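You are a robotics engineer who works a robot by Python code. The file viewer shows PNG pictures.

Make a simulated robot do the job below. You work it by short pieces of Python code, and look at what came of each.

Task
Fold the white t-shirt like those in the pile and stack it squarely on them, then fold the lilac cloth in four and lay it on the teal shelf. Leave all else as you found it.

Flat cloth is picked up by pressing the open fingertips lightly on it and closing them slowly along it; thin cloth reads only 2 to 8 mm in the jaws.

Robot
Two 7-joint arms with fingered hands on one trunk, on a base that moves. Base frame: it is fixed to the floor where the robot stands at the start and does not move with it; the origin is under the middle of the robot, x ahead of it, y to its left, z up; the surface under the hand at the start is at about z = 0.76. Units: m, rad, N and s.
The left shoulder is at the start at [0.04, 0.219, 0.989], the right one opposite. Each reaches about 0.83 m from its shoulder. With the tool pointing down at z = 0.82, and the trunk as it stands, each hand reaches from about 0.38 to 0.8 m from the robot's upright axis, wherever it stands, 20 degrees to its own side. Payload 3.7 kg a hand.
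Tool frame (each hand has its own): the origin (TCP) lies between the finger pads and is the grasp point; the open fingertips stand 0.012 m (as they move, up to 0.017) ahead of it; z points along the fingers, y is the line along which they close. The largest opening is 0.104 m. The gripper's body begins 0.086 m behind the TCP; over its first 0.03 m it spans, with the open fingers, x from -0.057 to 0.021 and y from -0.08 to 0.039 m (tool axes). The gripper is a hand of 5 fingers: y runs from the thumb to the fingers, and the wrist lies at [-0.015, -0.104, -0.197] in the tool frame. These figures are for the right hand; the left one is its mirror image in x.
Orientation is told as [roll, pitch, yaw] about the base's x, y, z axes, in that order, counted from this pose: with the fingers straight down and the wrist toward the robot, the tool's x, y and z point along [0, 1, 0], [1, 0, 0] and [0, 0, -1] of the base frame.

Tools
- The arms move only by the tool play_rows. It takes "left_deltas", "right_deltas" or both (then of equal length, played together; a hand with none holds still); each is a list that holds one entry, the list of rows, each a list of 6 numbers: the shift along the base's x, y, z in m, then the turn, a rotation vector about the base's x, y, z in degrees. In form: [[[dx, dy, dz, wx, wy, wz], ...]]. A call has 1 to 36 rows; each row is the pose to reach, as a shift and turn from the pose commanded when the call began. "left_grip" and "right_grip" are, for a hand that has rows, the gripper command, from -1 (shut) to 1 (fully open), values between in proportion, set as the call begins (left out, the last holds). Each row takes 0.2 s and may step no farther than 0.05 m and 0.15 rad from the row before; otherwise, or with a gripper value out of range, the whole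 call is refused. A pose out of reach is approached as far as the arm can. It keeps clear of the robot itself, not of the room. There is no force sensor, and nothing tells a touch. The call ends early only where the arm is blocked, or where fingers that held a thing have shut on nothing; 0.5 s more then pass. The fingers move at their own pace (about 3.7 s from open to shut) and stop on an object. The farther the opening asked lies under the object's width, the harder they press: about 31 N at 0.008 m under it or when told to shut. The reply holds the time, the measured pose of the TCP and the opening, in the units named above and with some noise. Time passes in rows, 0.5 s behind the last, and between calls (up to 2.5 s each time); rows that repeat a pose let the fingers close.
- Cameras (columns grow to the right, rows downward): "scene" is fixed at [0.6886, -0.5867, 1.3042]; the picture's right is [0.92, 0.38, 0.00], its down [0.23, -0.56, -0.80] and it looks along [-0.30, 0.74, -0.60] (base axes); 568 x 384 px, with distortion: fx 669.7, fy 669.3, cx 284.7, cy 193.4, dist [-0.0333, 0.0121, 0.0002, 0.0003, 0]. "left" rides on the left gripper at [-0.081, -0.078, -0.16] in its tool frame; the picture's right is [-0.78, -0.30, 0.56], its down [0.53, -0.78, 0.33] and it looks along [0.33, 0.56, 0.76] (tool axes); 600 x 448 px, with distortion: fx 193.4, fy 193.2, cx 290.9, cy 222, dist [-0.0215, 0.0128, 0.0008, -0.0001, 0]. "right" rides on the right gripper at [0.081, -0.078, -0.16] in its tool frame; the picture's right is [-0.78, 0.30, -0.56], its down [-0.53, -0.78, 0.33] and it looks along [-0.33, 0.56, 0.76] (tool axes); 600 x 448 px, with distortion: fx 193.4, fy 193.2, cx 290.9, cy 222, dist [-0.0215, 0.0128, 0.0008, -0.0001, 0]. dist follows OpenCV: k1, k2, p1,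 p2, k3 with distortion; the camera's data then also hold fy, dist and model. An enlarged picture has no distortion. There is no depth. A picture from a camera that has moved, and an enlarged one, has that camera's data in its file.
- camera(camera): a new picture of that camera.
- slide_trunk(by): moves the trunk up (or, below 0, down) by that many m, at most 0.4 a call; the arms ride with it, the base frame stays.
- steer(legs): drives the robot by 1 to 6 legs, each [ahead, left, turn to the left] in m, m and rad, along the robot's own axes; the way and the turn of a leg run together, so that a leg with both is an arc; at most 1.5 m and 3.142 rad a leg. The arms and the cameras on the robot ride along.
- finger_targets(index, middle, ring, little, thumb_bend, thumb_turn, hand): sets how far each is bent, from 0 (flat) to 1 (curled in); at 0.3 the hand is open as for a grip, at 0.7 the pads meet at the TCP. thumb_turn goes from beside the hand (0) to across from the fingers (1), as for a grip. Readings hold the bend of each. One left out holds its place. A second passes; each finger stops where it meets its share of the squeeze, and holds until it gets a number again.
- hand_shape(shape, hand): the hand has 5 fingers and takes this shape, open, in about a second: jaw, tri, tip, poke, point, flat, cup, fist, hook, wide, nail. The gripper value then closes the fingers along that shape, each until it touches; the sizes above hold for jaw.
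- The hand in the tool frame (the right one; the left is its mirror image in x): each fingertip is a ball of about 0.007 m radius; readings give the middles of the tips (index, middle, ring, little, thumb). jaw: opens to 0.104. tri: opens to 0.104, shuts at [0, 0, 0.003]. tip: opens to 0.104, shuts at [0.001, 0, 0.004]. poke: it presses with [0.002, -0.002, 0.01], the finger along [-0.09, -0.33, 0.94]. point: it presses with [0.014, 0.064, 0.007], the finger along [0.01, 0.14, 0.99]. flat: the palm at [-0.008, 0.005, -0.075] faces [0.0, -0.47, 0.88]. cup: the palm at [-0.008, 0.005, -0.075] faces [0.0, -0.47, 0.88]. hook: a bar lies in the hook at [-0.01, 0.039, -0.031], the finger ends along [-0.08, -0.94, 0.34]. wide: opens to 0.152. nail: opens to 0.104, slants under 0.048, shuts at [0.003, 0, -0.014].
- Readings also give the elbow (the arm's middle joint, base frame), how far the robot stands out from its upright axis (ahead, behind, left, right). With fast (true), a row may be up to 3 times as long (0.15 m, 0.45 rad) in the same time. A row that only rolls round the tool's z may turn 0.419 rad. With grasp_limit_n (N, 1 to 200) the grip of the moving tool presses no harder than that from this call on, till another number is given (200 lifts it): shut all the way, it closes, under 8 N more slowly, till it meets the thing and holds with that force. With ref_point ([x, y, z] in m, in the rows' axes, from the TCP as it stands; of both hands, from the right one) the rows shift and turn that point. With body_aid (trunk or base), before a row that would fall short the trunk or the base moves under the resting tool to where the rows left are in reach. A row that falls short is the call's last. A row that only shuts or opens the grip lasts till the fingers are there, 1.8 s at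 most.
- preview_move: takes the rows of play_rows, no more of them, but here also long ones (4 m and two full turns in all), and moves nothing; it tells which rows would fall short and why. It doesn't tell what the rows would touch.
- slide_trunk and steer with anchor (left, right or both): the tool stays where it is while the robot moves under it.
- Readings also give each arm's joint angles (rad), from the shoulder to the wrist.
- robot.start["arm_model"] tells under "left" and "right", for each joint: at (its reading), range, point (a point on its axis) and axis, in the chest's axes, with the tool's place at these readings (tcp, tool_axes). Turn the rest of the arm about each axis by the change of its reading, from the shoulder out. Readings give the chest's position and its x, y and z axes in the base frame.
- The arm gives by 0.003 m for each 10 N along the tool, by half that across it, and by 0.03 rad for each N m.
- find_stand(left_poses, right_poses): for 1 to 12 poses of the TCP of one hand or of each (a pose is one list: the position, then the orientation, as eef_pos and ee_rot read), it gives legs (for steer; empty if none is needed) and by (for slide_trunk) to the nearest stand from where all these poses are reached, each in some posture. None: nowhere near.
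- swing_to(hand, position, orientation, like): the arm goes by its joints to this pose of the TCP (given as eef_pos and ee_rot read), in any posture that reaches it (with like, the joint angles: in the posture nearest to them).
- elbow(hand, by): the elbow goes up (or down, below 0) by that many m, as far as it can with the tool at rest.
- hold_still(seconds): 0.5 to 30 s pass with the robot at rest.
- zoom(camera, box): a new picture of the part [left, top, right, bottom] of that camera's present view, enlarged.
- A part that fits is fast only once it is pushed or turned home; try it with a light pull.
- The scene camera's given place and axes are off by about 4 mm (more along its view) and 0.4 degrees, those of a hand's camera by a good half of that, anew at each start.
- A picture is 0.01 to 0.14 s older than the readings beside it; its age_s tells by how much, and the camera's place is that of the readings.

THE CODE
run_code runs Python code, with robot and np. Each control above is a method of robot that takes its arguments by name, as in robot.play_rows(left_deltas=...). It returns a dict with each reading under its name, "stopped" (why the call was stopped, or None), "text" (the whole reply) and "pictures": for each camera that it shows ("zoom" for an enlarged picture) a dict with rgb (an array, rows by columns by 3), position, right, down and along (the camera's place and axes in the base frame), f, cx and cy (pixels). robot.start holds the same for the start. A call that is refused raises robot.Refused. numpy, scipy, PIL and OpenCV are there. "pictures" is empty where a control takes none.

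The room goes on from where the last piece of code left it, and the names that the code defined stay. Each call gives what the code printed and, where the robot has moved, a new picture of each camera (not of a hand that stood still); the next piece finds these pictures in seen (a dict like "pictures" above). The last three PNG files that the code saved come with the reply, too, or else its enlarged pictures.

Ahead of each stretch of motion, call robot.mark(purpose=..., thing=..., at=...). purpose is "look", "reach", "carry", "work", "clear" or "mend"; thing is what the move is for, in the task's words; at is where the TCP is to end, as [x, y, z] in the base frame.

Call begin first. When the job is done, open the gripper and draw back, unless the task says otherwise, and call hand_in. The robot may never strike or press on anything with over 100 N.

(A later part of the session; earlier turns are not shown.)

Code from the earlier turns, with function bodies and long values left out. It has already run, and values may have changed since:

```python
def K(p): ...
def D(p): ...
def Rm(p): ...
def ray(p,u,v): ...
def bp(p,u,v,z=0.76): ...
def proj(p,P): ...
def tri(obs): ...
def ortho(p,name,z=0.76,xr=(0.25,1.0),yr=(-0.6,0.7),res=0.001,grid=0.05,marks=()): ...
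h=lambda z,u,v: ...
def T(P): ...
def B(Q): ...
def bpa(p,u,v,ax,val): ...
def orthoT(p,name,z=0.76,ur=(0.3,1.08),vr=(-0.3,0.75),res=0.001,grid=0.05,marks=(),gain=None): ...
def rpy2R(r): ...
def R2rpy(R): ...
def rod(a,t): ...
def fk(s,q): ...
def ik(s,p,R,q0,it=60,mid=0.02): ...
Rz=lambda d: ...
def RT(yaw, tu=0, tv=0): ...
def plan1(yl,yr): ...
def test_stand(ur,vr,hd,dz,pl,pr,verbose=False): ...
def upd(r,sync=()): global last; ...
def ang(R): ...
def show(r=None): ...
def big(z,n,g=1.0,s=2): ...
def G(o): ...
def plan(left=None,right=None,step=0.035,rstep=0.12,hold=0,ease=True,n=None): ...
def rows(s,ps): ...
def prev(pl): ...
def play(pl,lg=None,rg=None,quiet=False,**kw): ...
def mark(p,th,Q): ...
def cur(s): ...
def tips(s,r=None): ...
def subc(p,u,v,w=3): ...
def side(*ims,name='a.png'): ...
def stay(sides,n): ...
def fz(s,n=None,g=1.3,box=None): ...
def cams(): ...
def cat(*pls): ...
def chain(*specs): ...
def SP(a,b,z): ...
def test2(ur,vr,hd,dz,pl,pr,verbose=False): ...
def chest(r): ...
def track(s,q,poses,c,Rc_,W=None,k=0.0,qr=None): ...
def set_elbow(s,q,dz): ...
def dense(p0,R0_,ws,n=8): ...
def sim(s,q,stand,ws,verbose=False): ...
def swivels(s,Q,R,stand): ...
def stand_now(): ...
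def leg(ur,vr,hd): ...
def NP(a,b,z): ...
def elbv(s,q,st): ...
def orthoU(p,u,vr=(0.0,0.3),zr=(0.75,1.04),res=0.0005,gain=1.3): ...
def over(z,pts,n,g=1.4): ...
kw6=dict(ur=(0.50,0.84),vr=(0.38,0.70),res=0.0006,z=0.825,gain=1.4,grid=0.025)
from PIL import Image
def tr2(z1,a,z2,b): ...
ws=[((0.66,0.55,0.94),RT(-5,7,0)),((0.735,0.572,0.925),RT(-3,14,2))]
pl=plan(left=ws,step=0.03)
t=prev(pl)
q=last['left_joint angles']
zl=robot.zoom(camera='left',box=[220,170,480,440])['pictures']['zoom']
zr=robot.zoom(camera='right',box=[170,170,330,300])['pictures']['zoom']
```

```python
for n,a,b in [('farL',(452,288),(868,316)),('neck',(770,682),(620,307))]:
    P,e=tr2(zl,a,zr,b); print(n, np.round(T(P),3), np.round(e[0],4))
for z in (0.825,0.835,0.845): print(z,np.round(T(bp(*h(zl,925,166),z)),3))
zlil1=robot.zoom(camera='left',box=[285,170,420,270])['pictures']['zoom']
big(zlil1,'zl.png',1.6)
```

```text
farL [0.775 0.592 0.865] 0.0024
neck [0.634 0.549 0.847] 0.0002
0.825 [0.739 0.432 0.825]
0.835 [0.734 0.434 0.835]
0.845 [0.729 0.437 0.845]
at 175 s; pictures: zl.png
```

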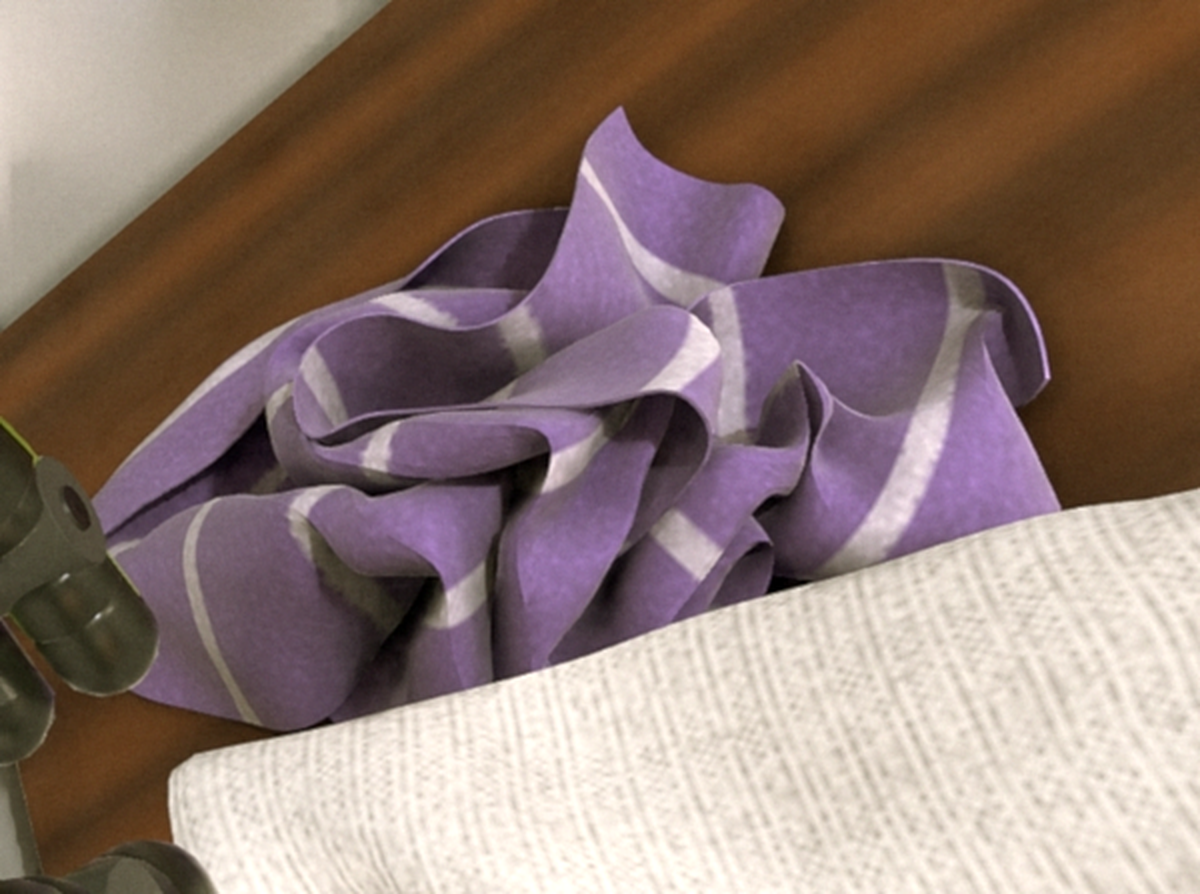

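```python
pl=plan(left=[((0.740,0.562,0.885),None),((0.741,0.560,0.855),None),((0.738,0.570,0.851),None),((0.734,0.582,0.851),None)],step=0.012)
t=prev(pl); print(t[:50])
mark('work','white t-shirt',(0.734,0.582,0.851))
r=play(pl)
zl=robot.zoom(camera='left',box=[220,130,520,440])['pictures']['zoom']
zr=robot.zoom(camera='right',box=[170,170,330,300])['pictures']['zoom']
big(zl,'zl.png',1.3); big(zr,'zr.png',1.3)
o=orthoT(zl,'o.png',**{**kw6,'z':0.838})
```

```text
PREVIEW 9 rows: every row is in reach
left fingertips at the last pose, as now bent (base frame): [[0.911, 0.251, 0.851], [0.918, 0.267, 0.852], [0.924, 0.282, 0.856], [0.93, 0.295, 0.869], [0.884, 0.271, 0.844]]
every row is in reach
left fingertips at the last 
t 177.3 stopped None robot [0.1895, 0.0872, 0.001] chest [0.1906, 0.0861, 1.1855]
  left [0.7336 0.5816 0.8508] cmd [0.734 0.582 0.851] yaw -4 z [ 0.24  0.03 -0.97] open 0.0175 q [0.852, 0.215, -0.349, 0.935, 0.663, -0.862, -0.394] elb [0.3  0.52 1.  ]
  right [0.5291 0.331  0.9252] cmd [0.53  0.33  0.925] yaw 62 z [ 0.29  0.52 -0.8 ] open 0.0042 q [1.07, 0.7, -1.681, 2.227, -0.286, -0.894, 1.45] elb [ 0.54 -0.13  1.06]
at 178 s; pictures: scene, left, zl.png, zr.png, o.png
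```

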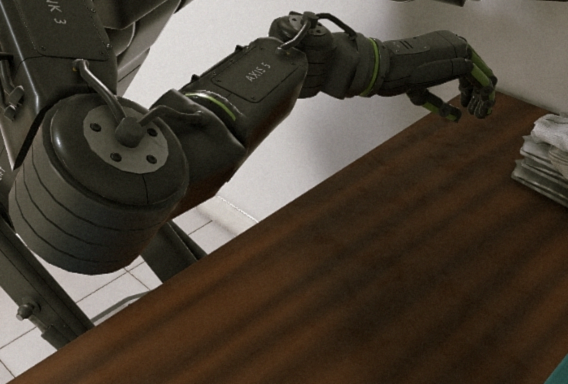

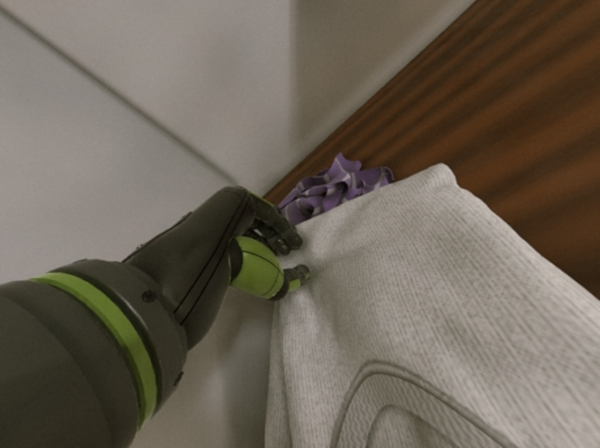

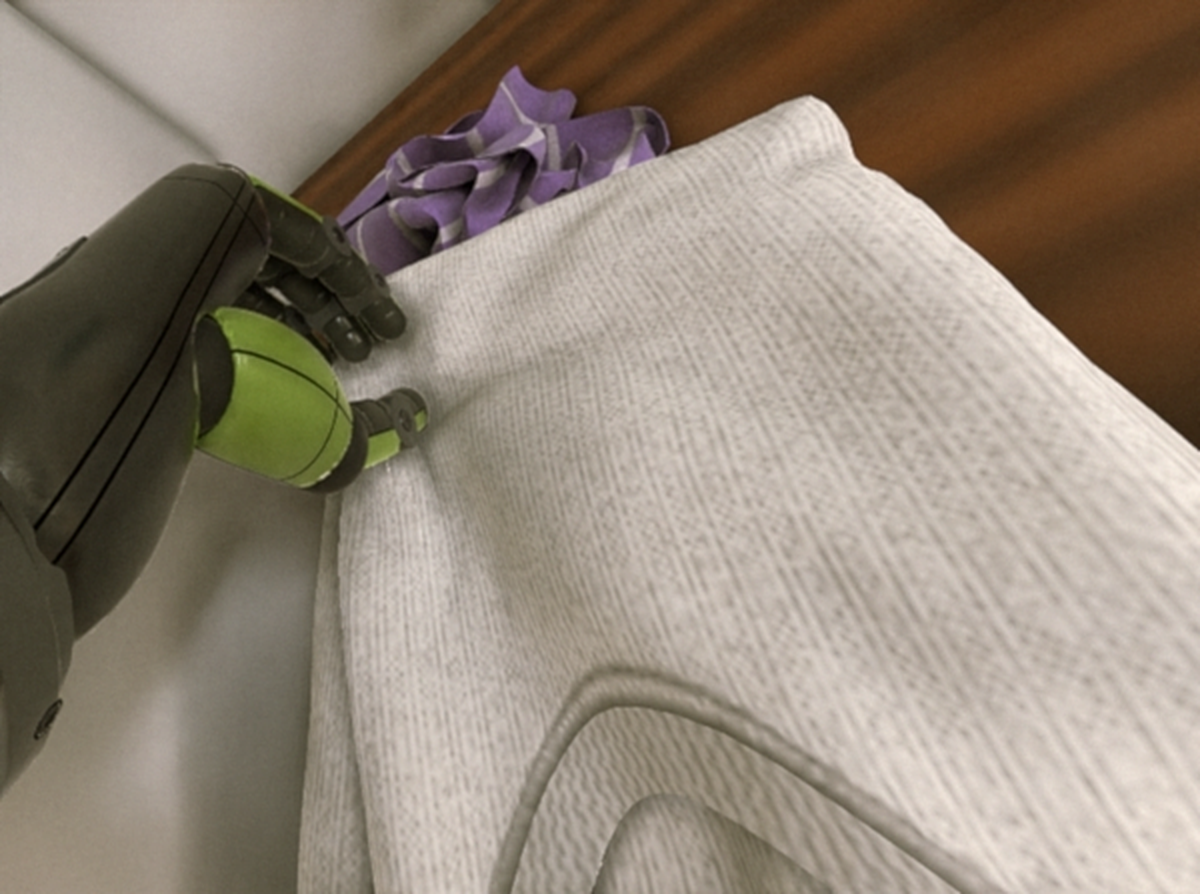

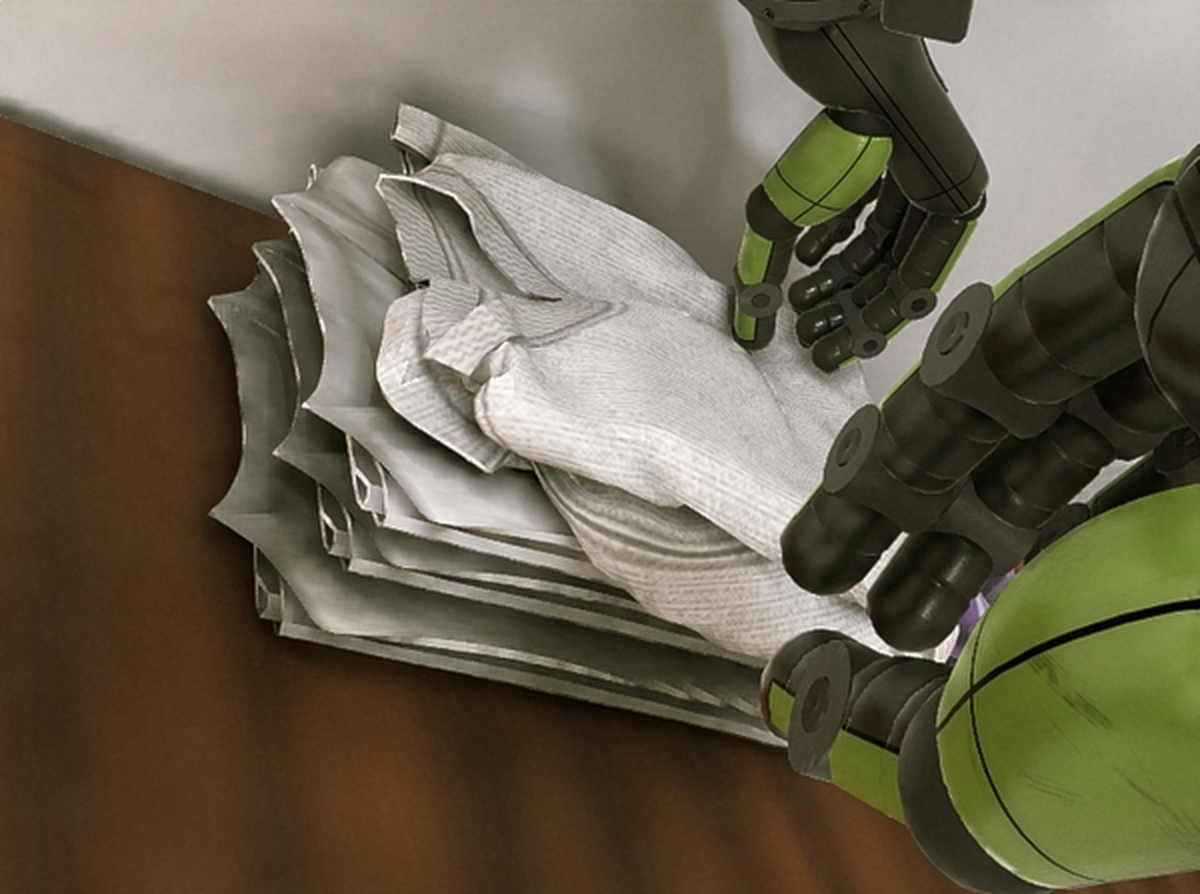

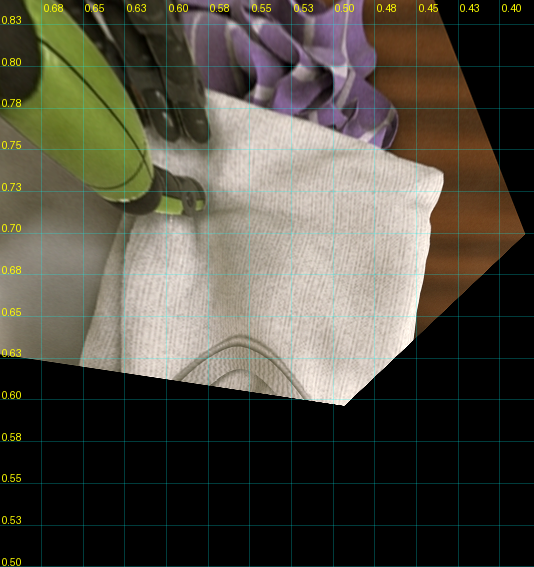

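```python
pl=plan(left=[((0.732,0.582,0.843),RT(-3,5,2))],n=3)
t=prev(pl); print(t[:50])
r=play(pl)
print(tips('left'))
zr=robot.zoom(camera='right',box=[170,170,330,300])['pictures']['zoom']
big(zr,'zr.png',1.3)
```

```text
PREVIEW 3 rows: every row is in reach
left fingertips at the last pose, as now bent (base frame): [[0.909, 0.252, 0.84], [0.916, 0.268, 0.841], [0.923, 0.283, 0.846], [0.93, 0.295, 0.858], [0.881, 0.272, 0.839]]
every row is in reach
left fingertips at the last 
t 178.8 stopped None robot [0.1895, 0.0872, 0.001] chest [0.1904, 0.0855, 1.1854]
  left [0.7327 0.5815 0.845 ] cmd [0.732 0.582 0.843] yaw -3 z [ 0.09  0.03 -1.  ] open 0.0168 q [0.974, 0.173, -0.387, 0.756, 0.632, -0.962, -0.382] elb [0.33 0.51 1.03]
  right [0.5292 0.3307 0.9254] cmd [0.53  0.33  0.925] yaw 62 z [ 0.29  0.52 -0.8 ] open 0.0042 q [1.07, 0.7, -1.681, 2.227, -0.286, -0.894, 1.45] elb [ 0.54 -0.13  1.06]
[[0.7489 0.5752 0.8417]
 [0.749  0.5915 0.8428]
 [0.7495 0.6084 0.8475]
 [0.7529 0.6227 0.8603]
 [0.7187 0.5827 0.8412]]
at 179 s; pictures: scene, left, zr.png
```

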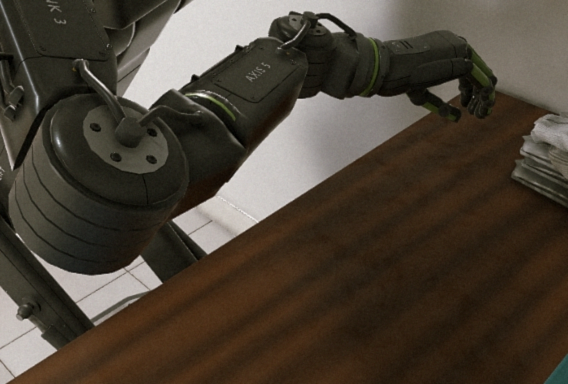

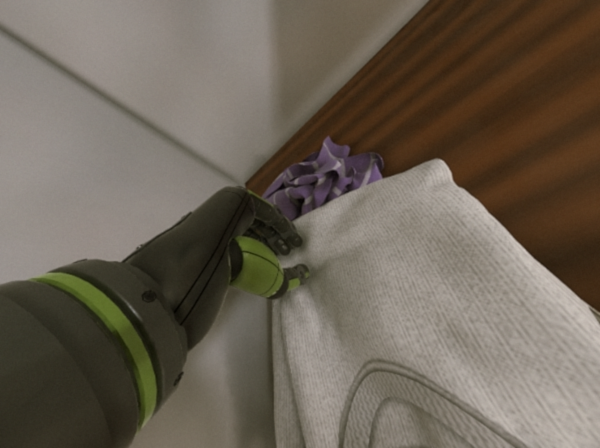

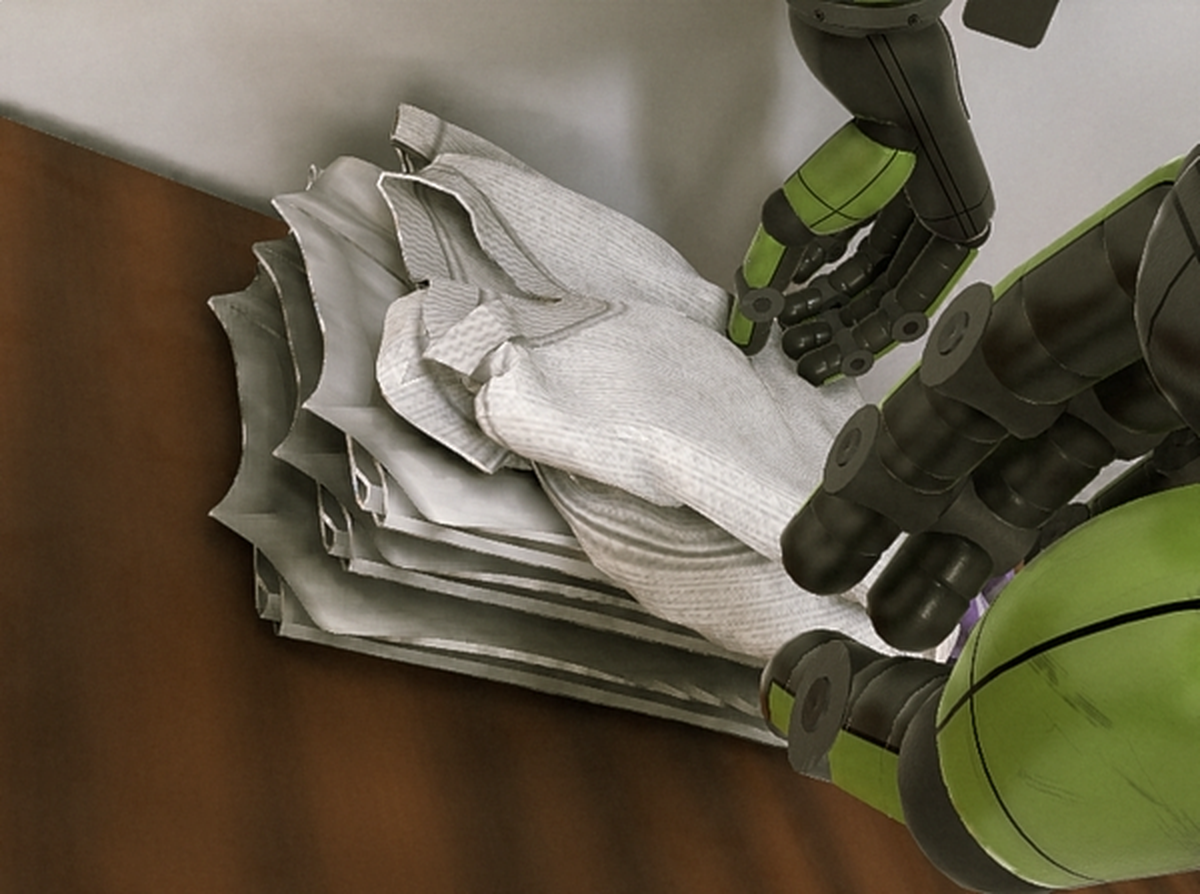

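```python
pl=plan(left=[((0.723,0.590,0.844),RT(2,5,2))],n=4)
t=prev(pl); print(t[:50])
r=play(pl)
zl=robot.zoom(camera='left',box=[220,100,560,440])['pictures']['zoom']
zr=robot.zoom(camera='right',box=[170,170,330,300])['pictures']['zoom']
big(zr,'zr.png',1.3)
o=orthoT(zl,'o.png',**{**kw6,'z':0.838})
```

```text
PREVIEW 4 rows: every row is in reach
left fingertips at the last pose, as now bent (base frame): [[0.904, 0.264, 0.841], [0.91, 0.28, 0.842], [0.916, 0.296, 0.846], [0.922, 0.309, 0.859], [0.875, 0.281, 0.84]]
every row is in reach
left fingertips at the last 
t 181.8 stopped None robot [0.1895, 0.0872, 0.001] chest [0.1904, 0.0855, 1.1854]
  left [0.7234 0.5895 0.8454] cmd [0.723 0.59  0.844] yaw 2 z [ 0.09  0.04 -1.  ] open 0.0189 q [0.927, 0.197, -0.387, 0.852, 0.559, -0.983, -0.244] elb [0.32 0.52 1.01]
  right [0.5293 0.3306 0.9254] cmd [0.53  0.33  0.925] yaw 62 z [ 0.29  0.52 -0.8 ] open 0.0042 q [1.07, 0.7, -1.681, 2.227, -0.286, -0.894, 1.45] elb [ 0.54 -0.13  1.06]
at 182 s; pictures: scene, left, zr.png, o.png
```

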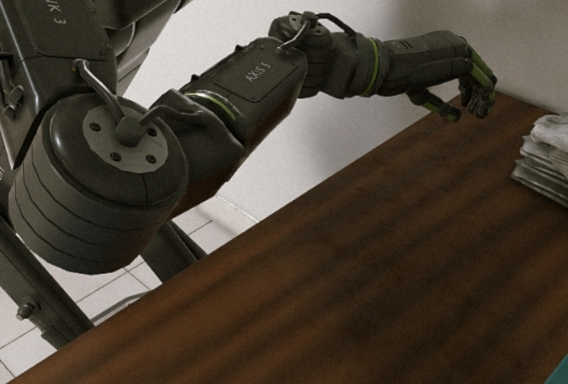

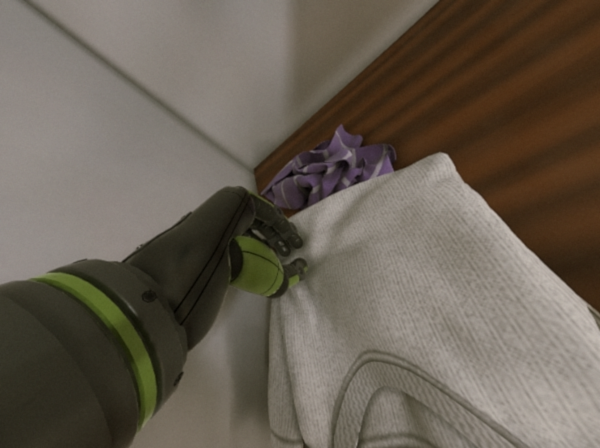

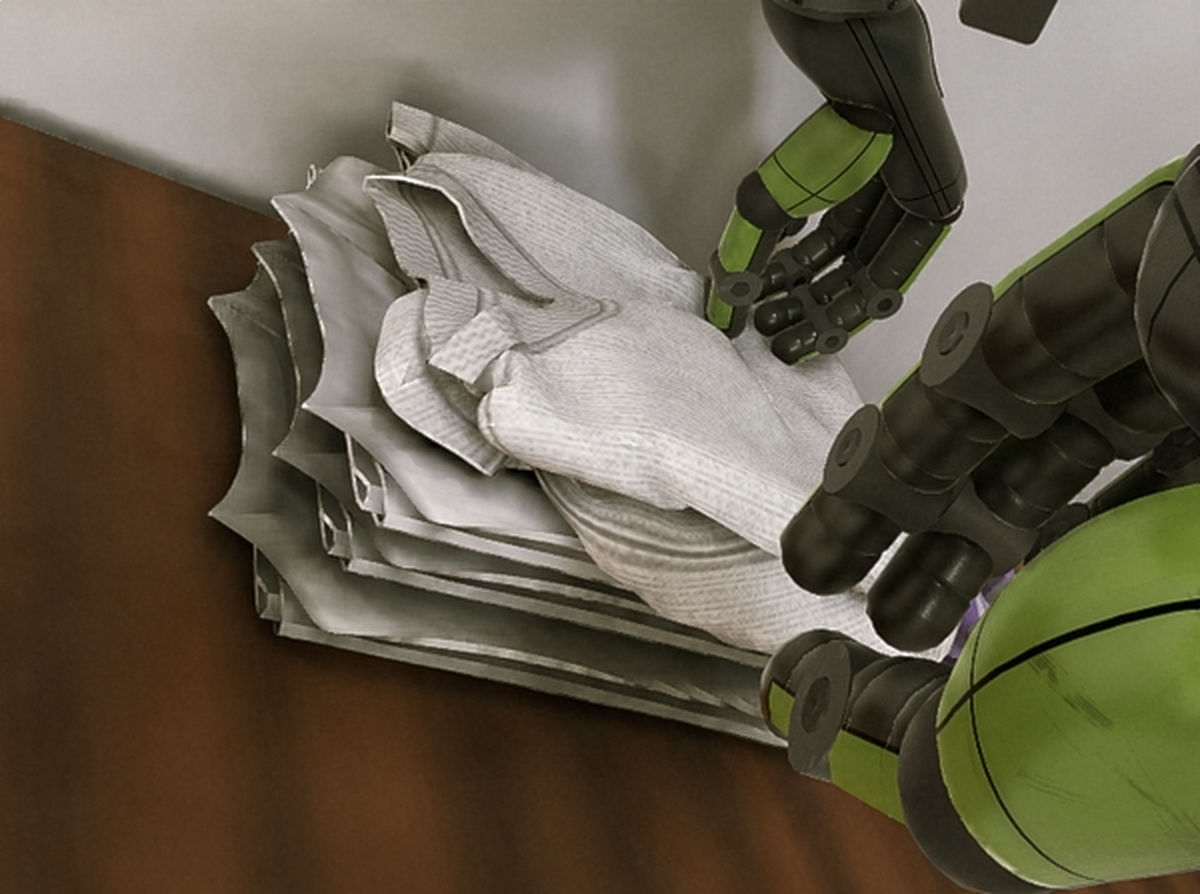

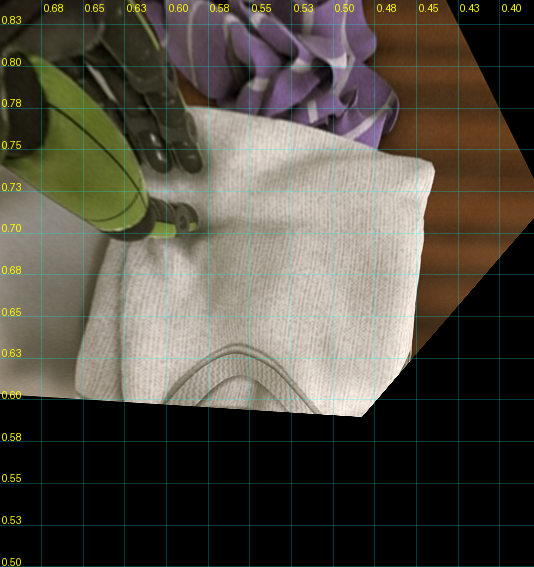

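```python
pl=plan(left=[((0.709,0.597,0.844),RT(7,5,4))],n=4)
t=prev(pl); print(t[:50])
r=play(pl)
print(tips('left'))
zl=robot.zoom(camera='left',box=[220,100,560,440])['pictures']['zoom']
zr=robot.zoom(camera='right',box=[170,170,330,300])['pictures']['zoom']
big(zr,'zr.png',1.3)
o=orthoT(zl,'o.png',**{**kw6,'z':0.838})
```

```text
PREVIEW 4 rows: every row is in reach
left fingertips at the last pose, as now bent (base frame): [[0.893, 0.278, 0.842], [0.896, 0.294, 0.843], [0.898, 0.31, 0.847], [0.903, 0.324, 0.86], [0.871, 0.289, 0.842]]
every row is in reach
left fingertips at the last 
t 183.7 stopped None robot [0.1895, 0.0872, 0.001] chest [0.1904, 0.0858, 1.1854]
  left [0.709  0.5971 0.8446] cmd [0.709 0.597 0.844] yaw 7 z [ 0.09  0.07 -0.99] open 0.0143 q [0.855, 0.227, -0.387, 0.993, 0.456, -1.012, -0.096] elb [0.3  0.52 1.  ]
  right [0.5292 0.3308 0.9254] cmd [0.53  0.33  0.925] yaw 62 z [ 0.29  0.52 -0.8 ] open 0.0042 q [1.07, 0.7, -1.681, 2.227, -0.286, -0.894, 1.45] elb [ 0.54 -0.13  1.06]
[[0.7261 0.5939 0.8414]
 [0.7211 0.6102 0.8431]
 [0.7148 0.6251 0.8467]
 [0.7145 0.6411 0.8605]
 [0.6988 0.5943 0.8416]]
at 184 s; pictures: scene, left, zr.png, o.png
```

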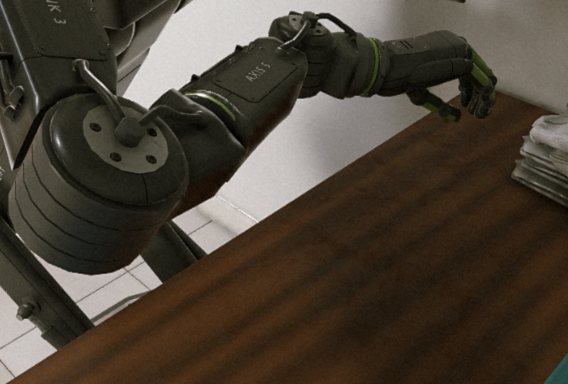

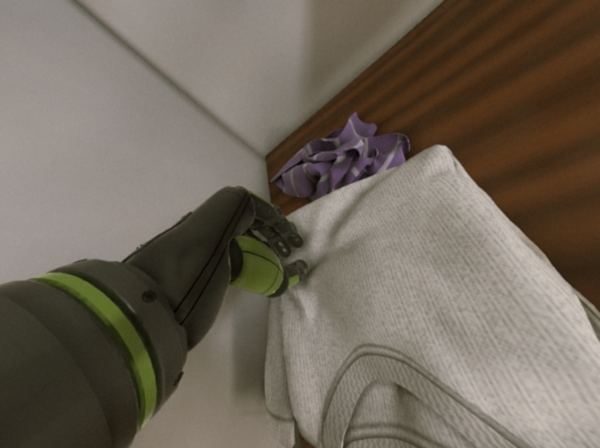

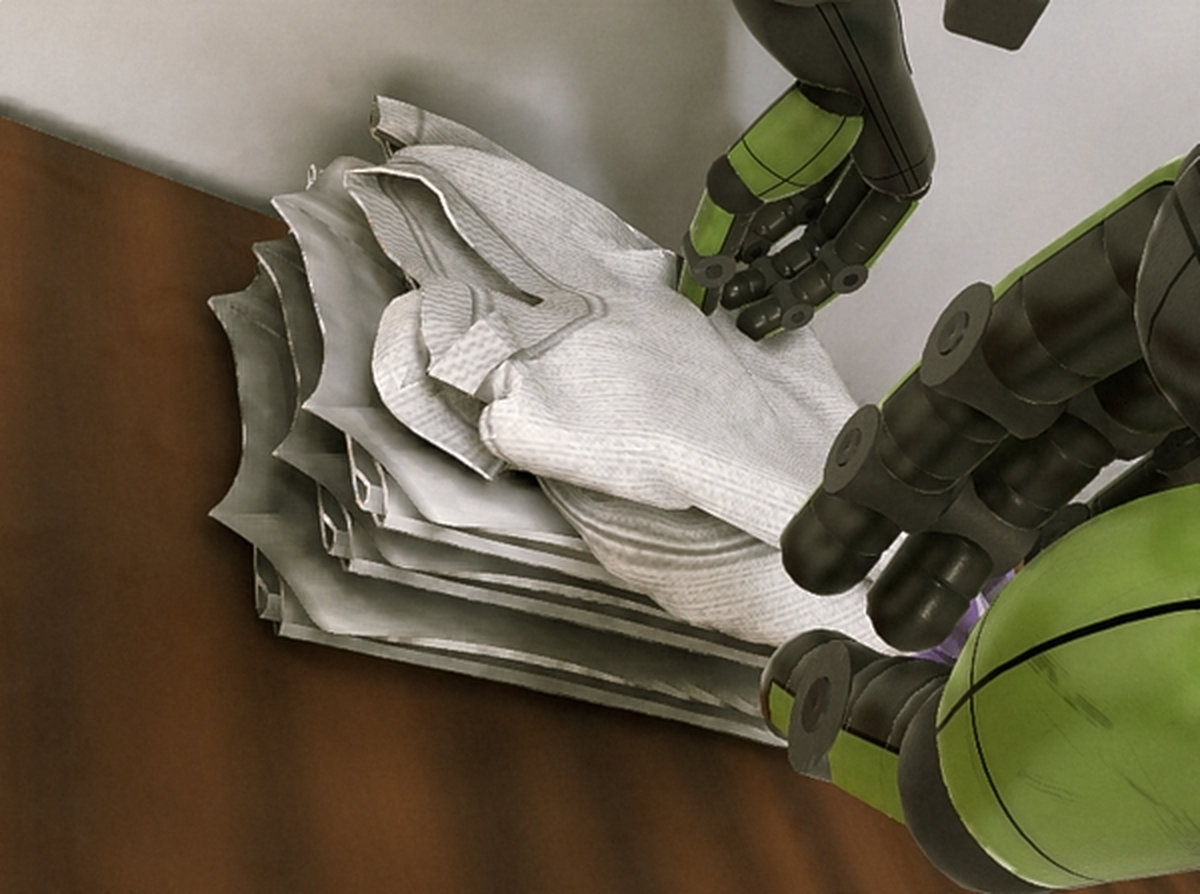

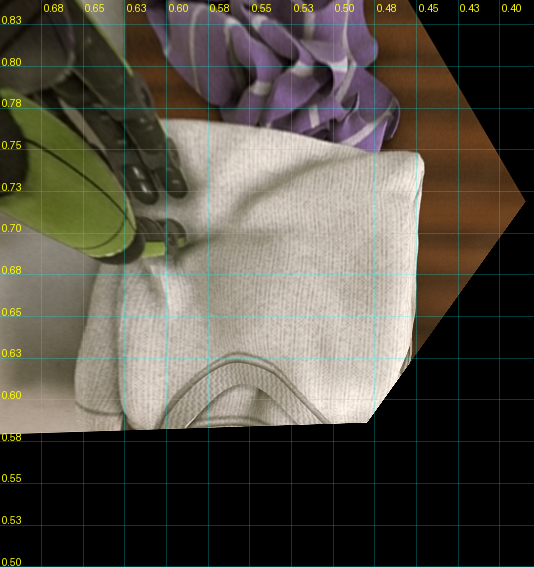

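```python
mark('clear','white t-shirt',(0.72,0.575,0.93))
pl=plan(left=[((0.709,0.596,0.875),None),((0.72,0.575,0.93),RT(5,5,3))],step=0.025)
t=prev(pl); print(t[:50])
r=play(pl)
c=cams()
zl=robot.zoom(camera='left',box=[220,130,560,448])['pictures']['zoom']
zr=robot.zoom(camera='right',box=[170,170,330,300])['pictures']['zoom']
big(zr,'zr.png',1.3)
o=orthoT(c['left'],'o.png',**{**kw6,'z':0.838})
import cv2
from PIL import ImageDraw
p=c['scene']; im=Image.fromarray(np.clip(p['rgb']*1.5,0,255).astype(np.uint8)).resize((1136,768),Image.LANCZOS); d=ImageDraw.Draw(im)
x0,y0,_=last['robot x, y, heading']
for dx in np.arange(-0.1,0.31,0.1):
    for z in np.arange(0.2,1.21,0.1):
        uv=proj(p,np.array([x0+dx,y0-0.05,z]))
        uv=np.array(uv).ravel()
        d.ellipse([2*uv[0]-2,2*uv[1]-2,2*uv[0]+2,2*uv[1]+2],fill='red'); d.text((2*uv[0]+3,2*uv[1]),f'{dx:.1f},{z:.1f}',fill='yellow')
im.save('s.png')
```

```text
PREVIEW 5 rows: every row is in reach
left fingertips at the last pose, as now bent (base frame): [[0.896, 0.252, 0.927], [0.898, 0.269, 0.929], [0.899, 0.286, 0.932], [0.905, 0.3, 0.945], [0.872, 0.265, 0.927]]
every row is in reach
left fingertips at the last 
t 185.0 stopped None robot [0.1895, 0.0872, 0.001] chest [0.1907, 0.0858, 1.1854]
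  left [0.7194 0.5745 0.9298] cmd [0.72  0.575 0.93 ] yaw 5 z [ 0.09  0.05 -0.99] open 0.0189 q [0.967, 0.211, -0.391, 1.094, 0.469, -1.222, -0.059] elb [0.32 0.52 1.02]
  right [0.5292 0.331  0.9253] cmd [0.53  0.33  0.925] yaw 62 z [ 0.29  0.52 -0.8 ] open 0.0042 q [1.07, 0.7, -1.681, 2.229, -0.286, -0.894, 1.45] elb [ 0.54 -0.13  1.06]
at 185 s; pictures: scene, left, zr.png, o.png, s.png
```

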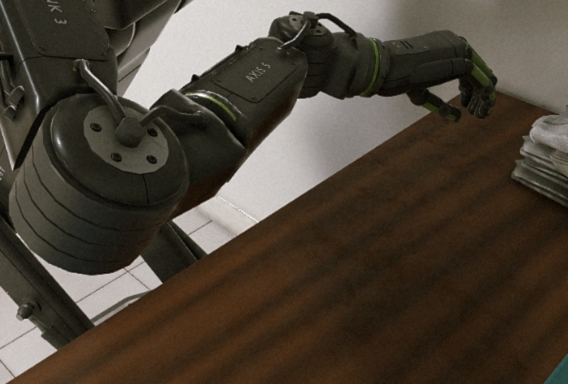

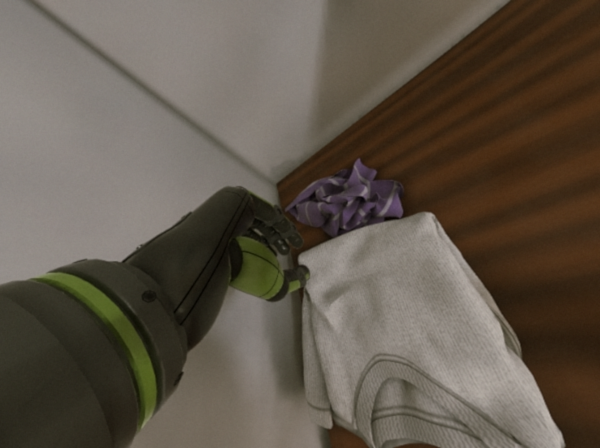

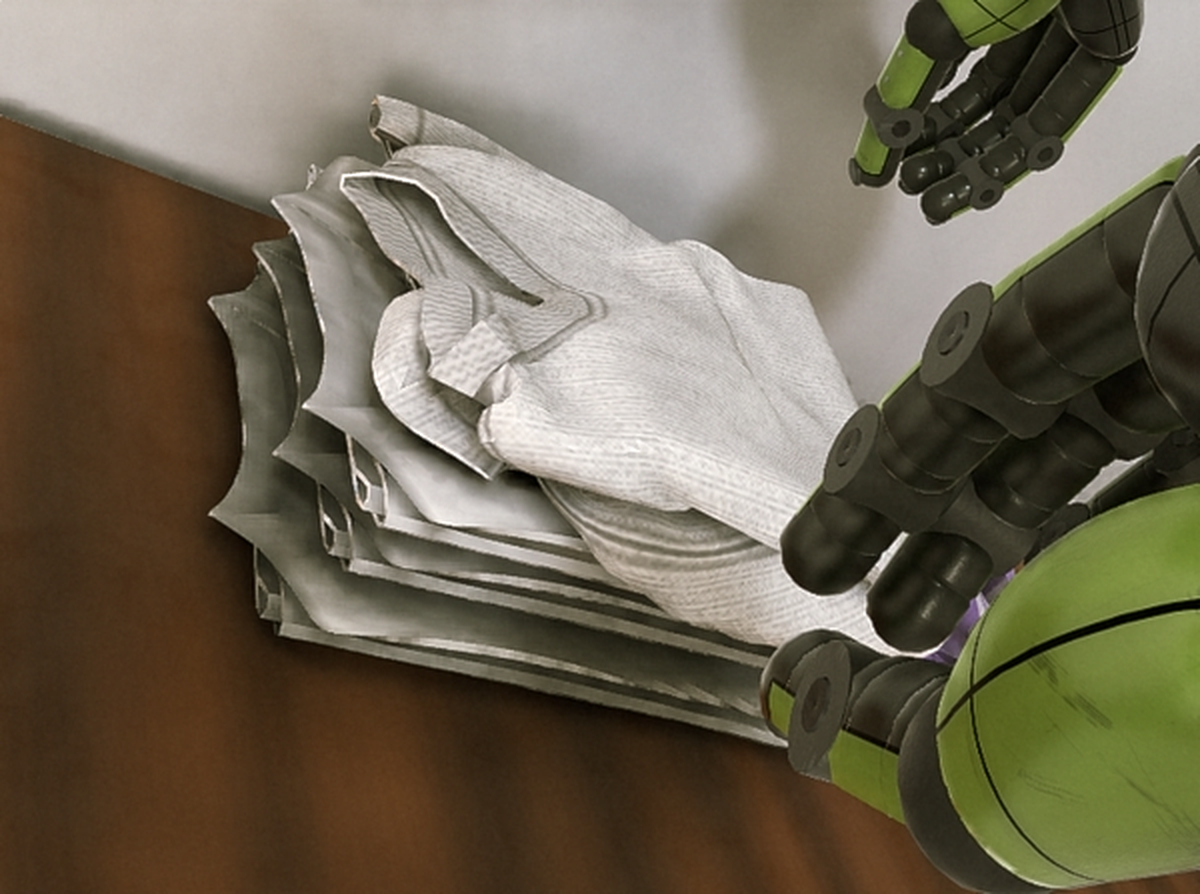

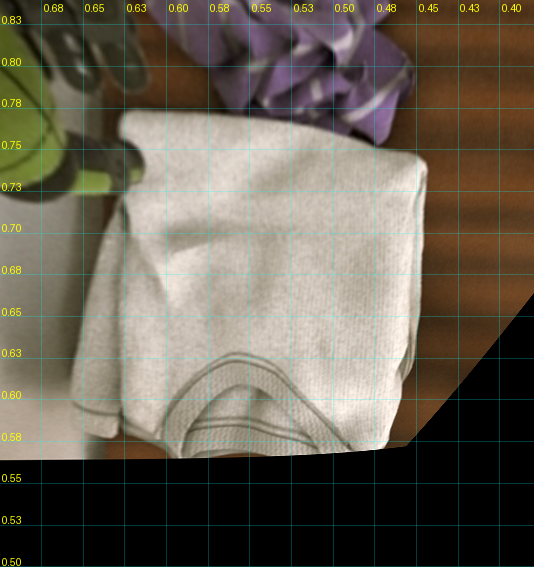

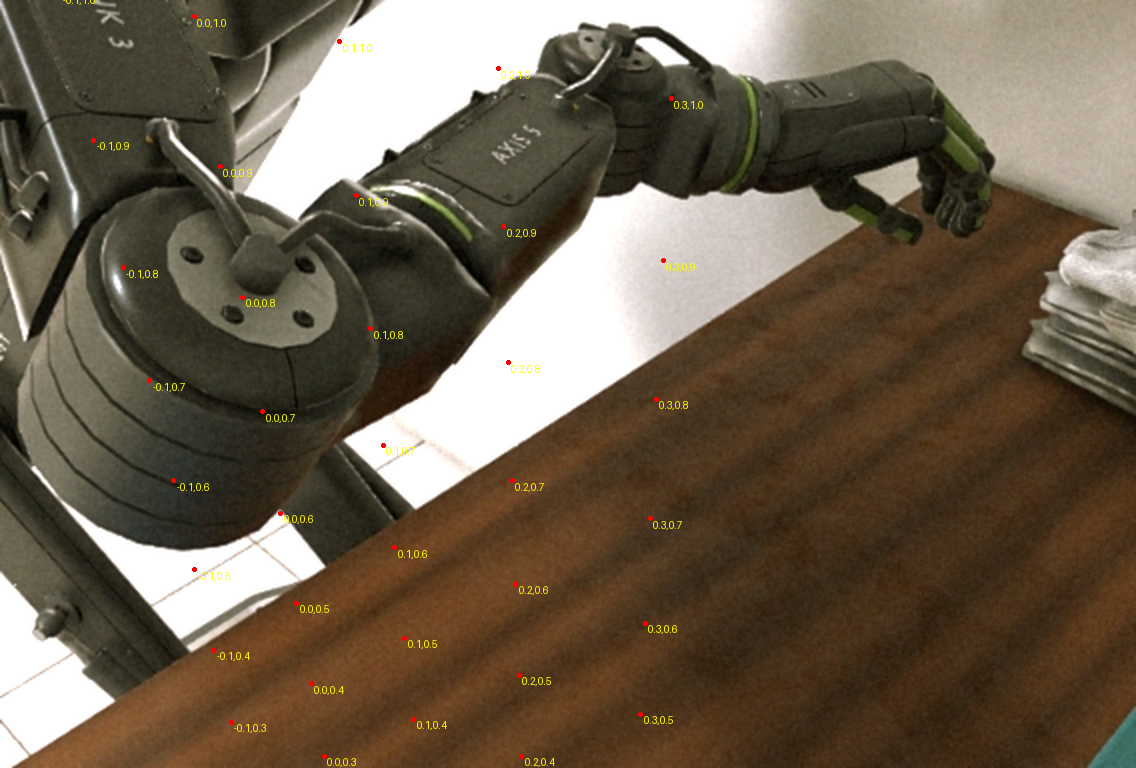

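```python
zlil2=robot.zoom(camera='left',box=[280,148,412,246])['pictures']['zoom']
big(zlil2,'a.png',1.8)
o=orthoT(zlil2,'o.png',z=0.785,ur=(0.75,0.98),vr=(0.42,0.68),res=0.0003,grid=0.025,gain=1.8)
print(T(zlil2['position']),T(zlil1['position']))
```

```text
[0.6358 0.4795 1.0775] [0.6168 0.491  1.0569]
at 185 s; pictures: a.png, o.png
```

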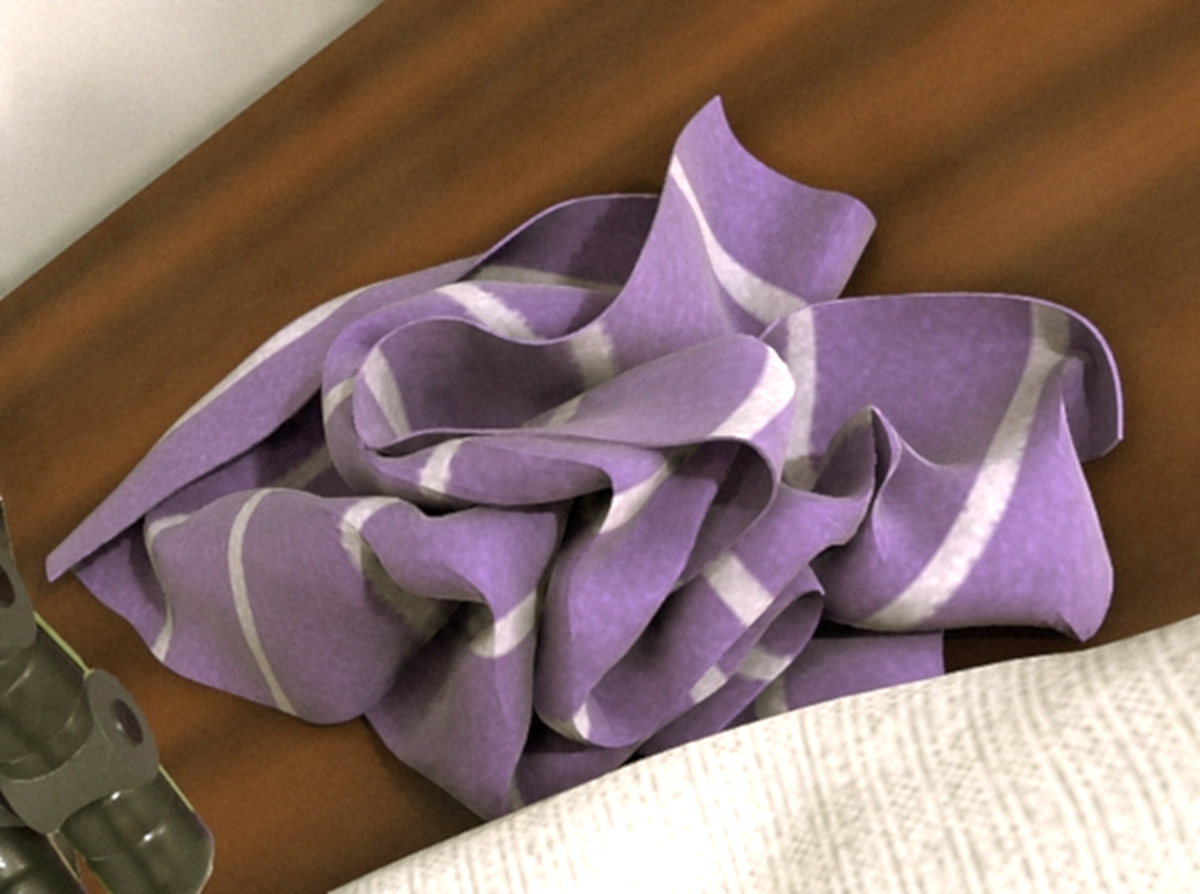

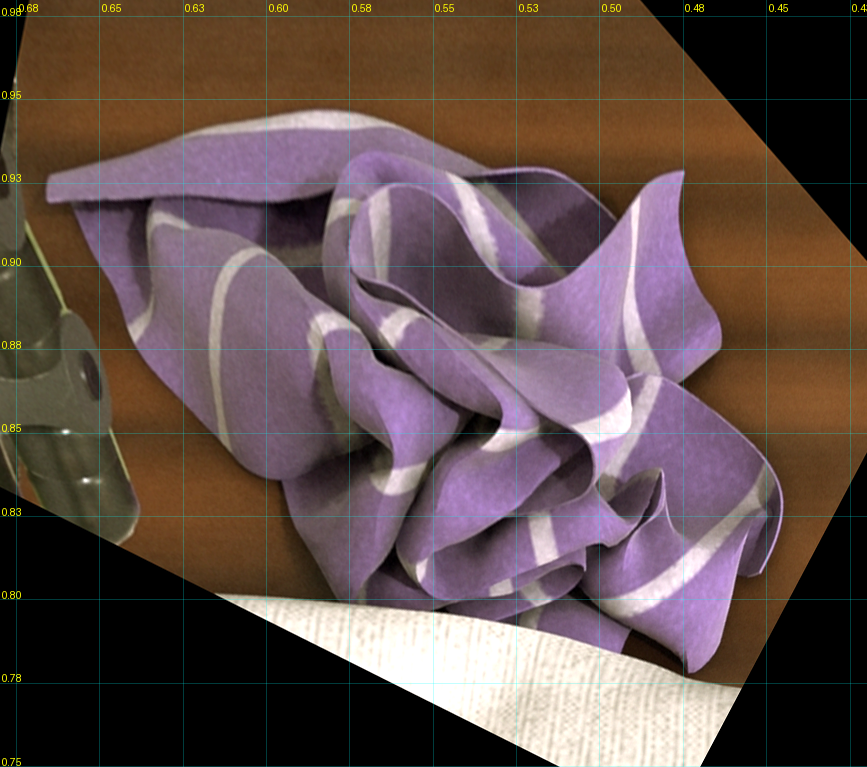

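```python
lg_=leg(0.20,0.20,10); print(lg_)
mark('reach','lilac cloth',(0.853,0.493,0.93))
r=robot.steer(legs=[lg_]); upd(r,('left','right')); show(); print(stand_now(), r['stopped'])
zlil3=robot.zoom(camera='left',box=[250,180,450,380])['pictures']['zoom']
big(zlil3,'a.png',1.8)
c=cams()
Image.fromarray(np.clip(c['right']['rgb']*1.4,0,255).astype(np.uint8)).resize((1200,896),Image.LANCZOS).save('r.png')
o=orthoT(zlil3,'o.png',z=0.785,ur=(0.75,0.98),vr=(0.42,0.68),res=0.0003,grid=0.025,gain=1.8)
print(T(zlil3['position']))
```

```text
[0.06838871961401434, 0.030244592399642528, -0.21218483949131392]
t 186.8 stopped None robot [0.2599, 0.1092, -0.216] chest [0.2629, 0.1073, 1.1856]
  left [0.8554 0.4884 0.9298] cmd [0.8554 0.4884 0.9298] yaw -8 z [ 0.1   0.03 -0.99] open 0.0189 q [0.967, 0.213, -0.391, 1.094, 0.469, -1.222, -0.061] elb [0.45 0.52 1.02]
  right [0.6174 0.291  0.9251] cmd [0.6174 0.291  0.9251] yaw 50 z [ 0.4   0.45 -0.8 ] open 0.0042 q [1.068, 0.7, -1.681, 2.227, -0.288, -0.892, 1.45] elb [ 0.53 -0.16  1.06]
(np.float64(0.19972110162877182), np.float64(0.19895761248112578), np.float64(9.72411162517422)) None
[0.7533 0.4139 1.0776]
at 187 s; pictures: scene, right, left, a.png, r.png, o.png
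```

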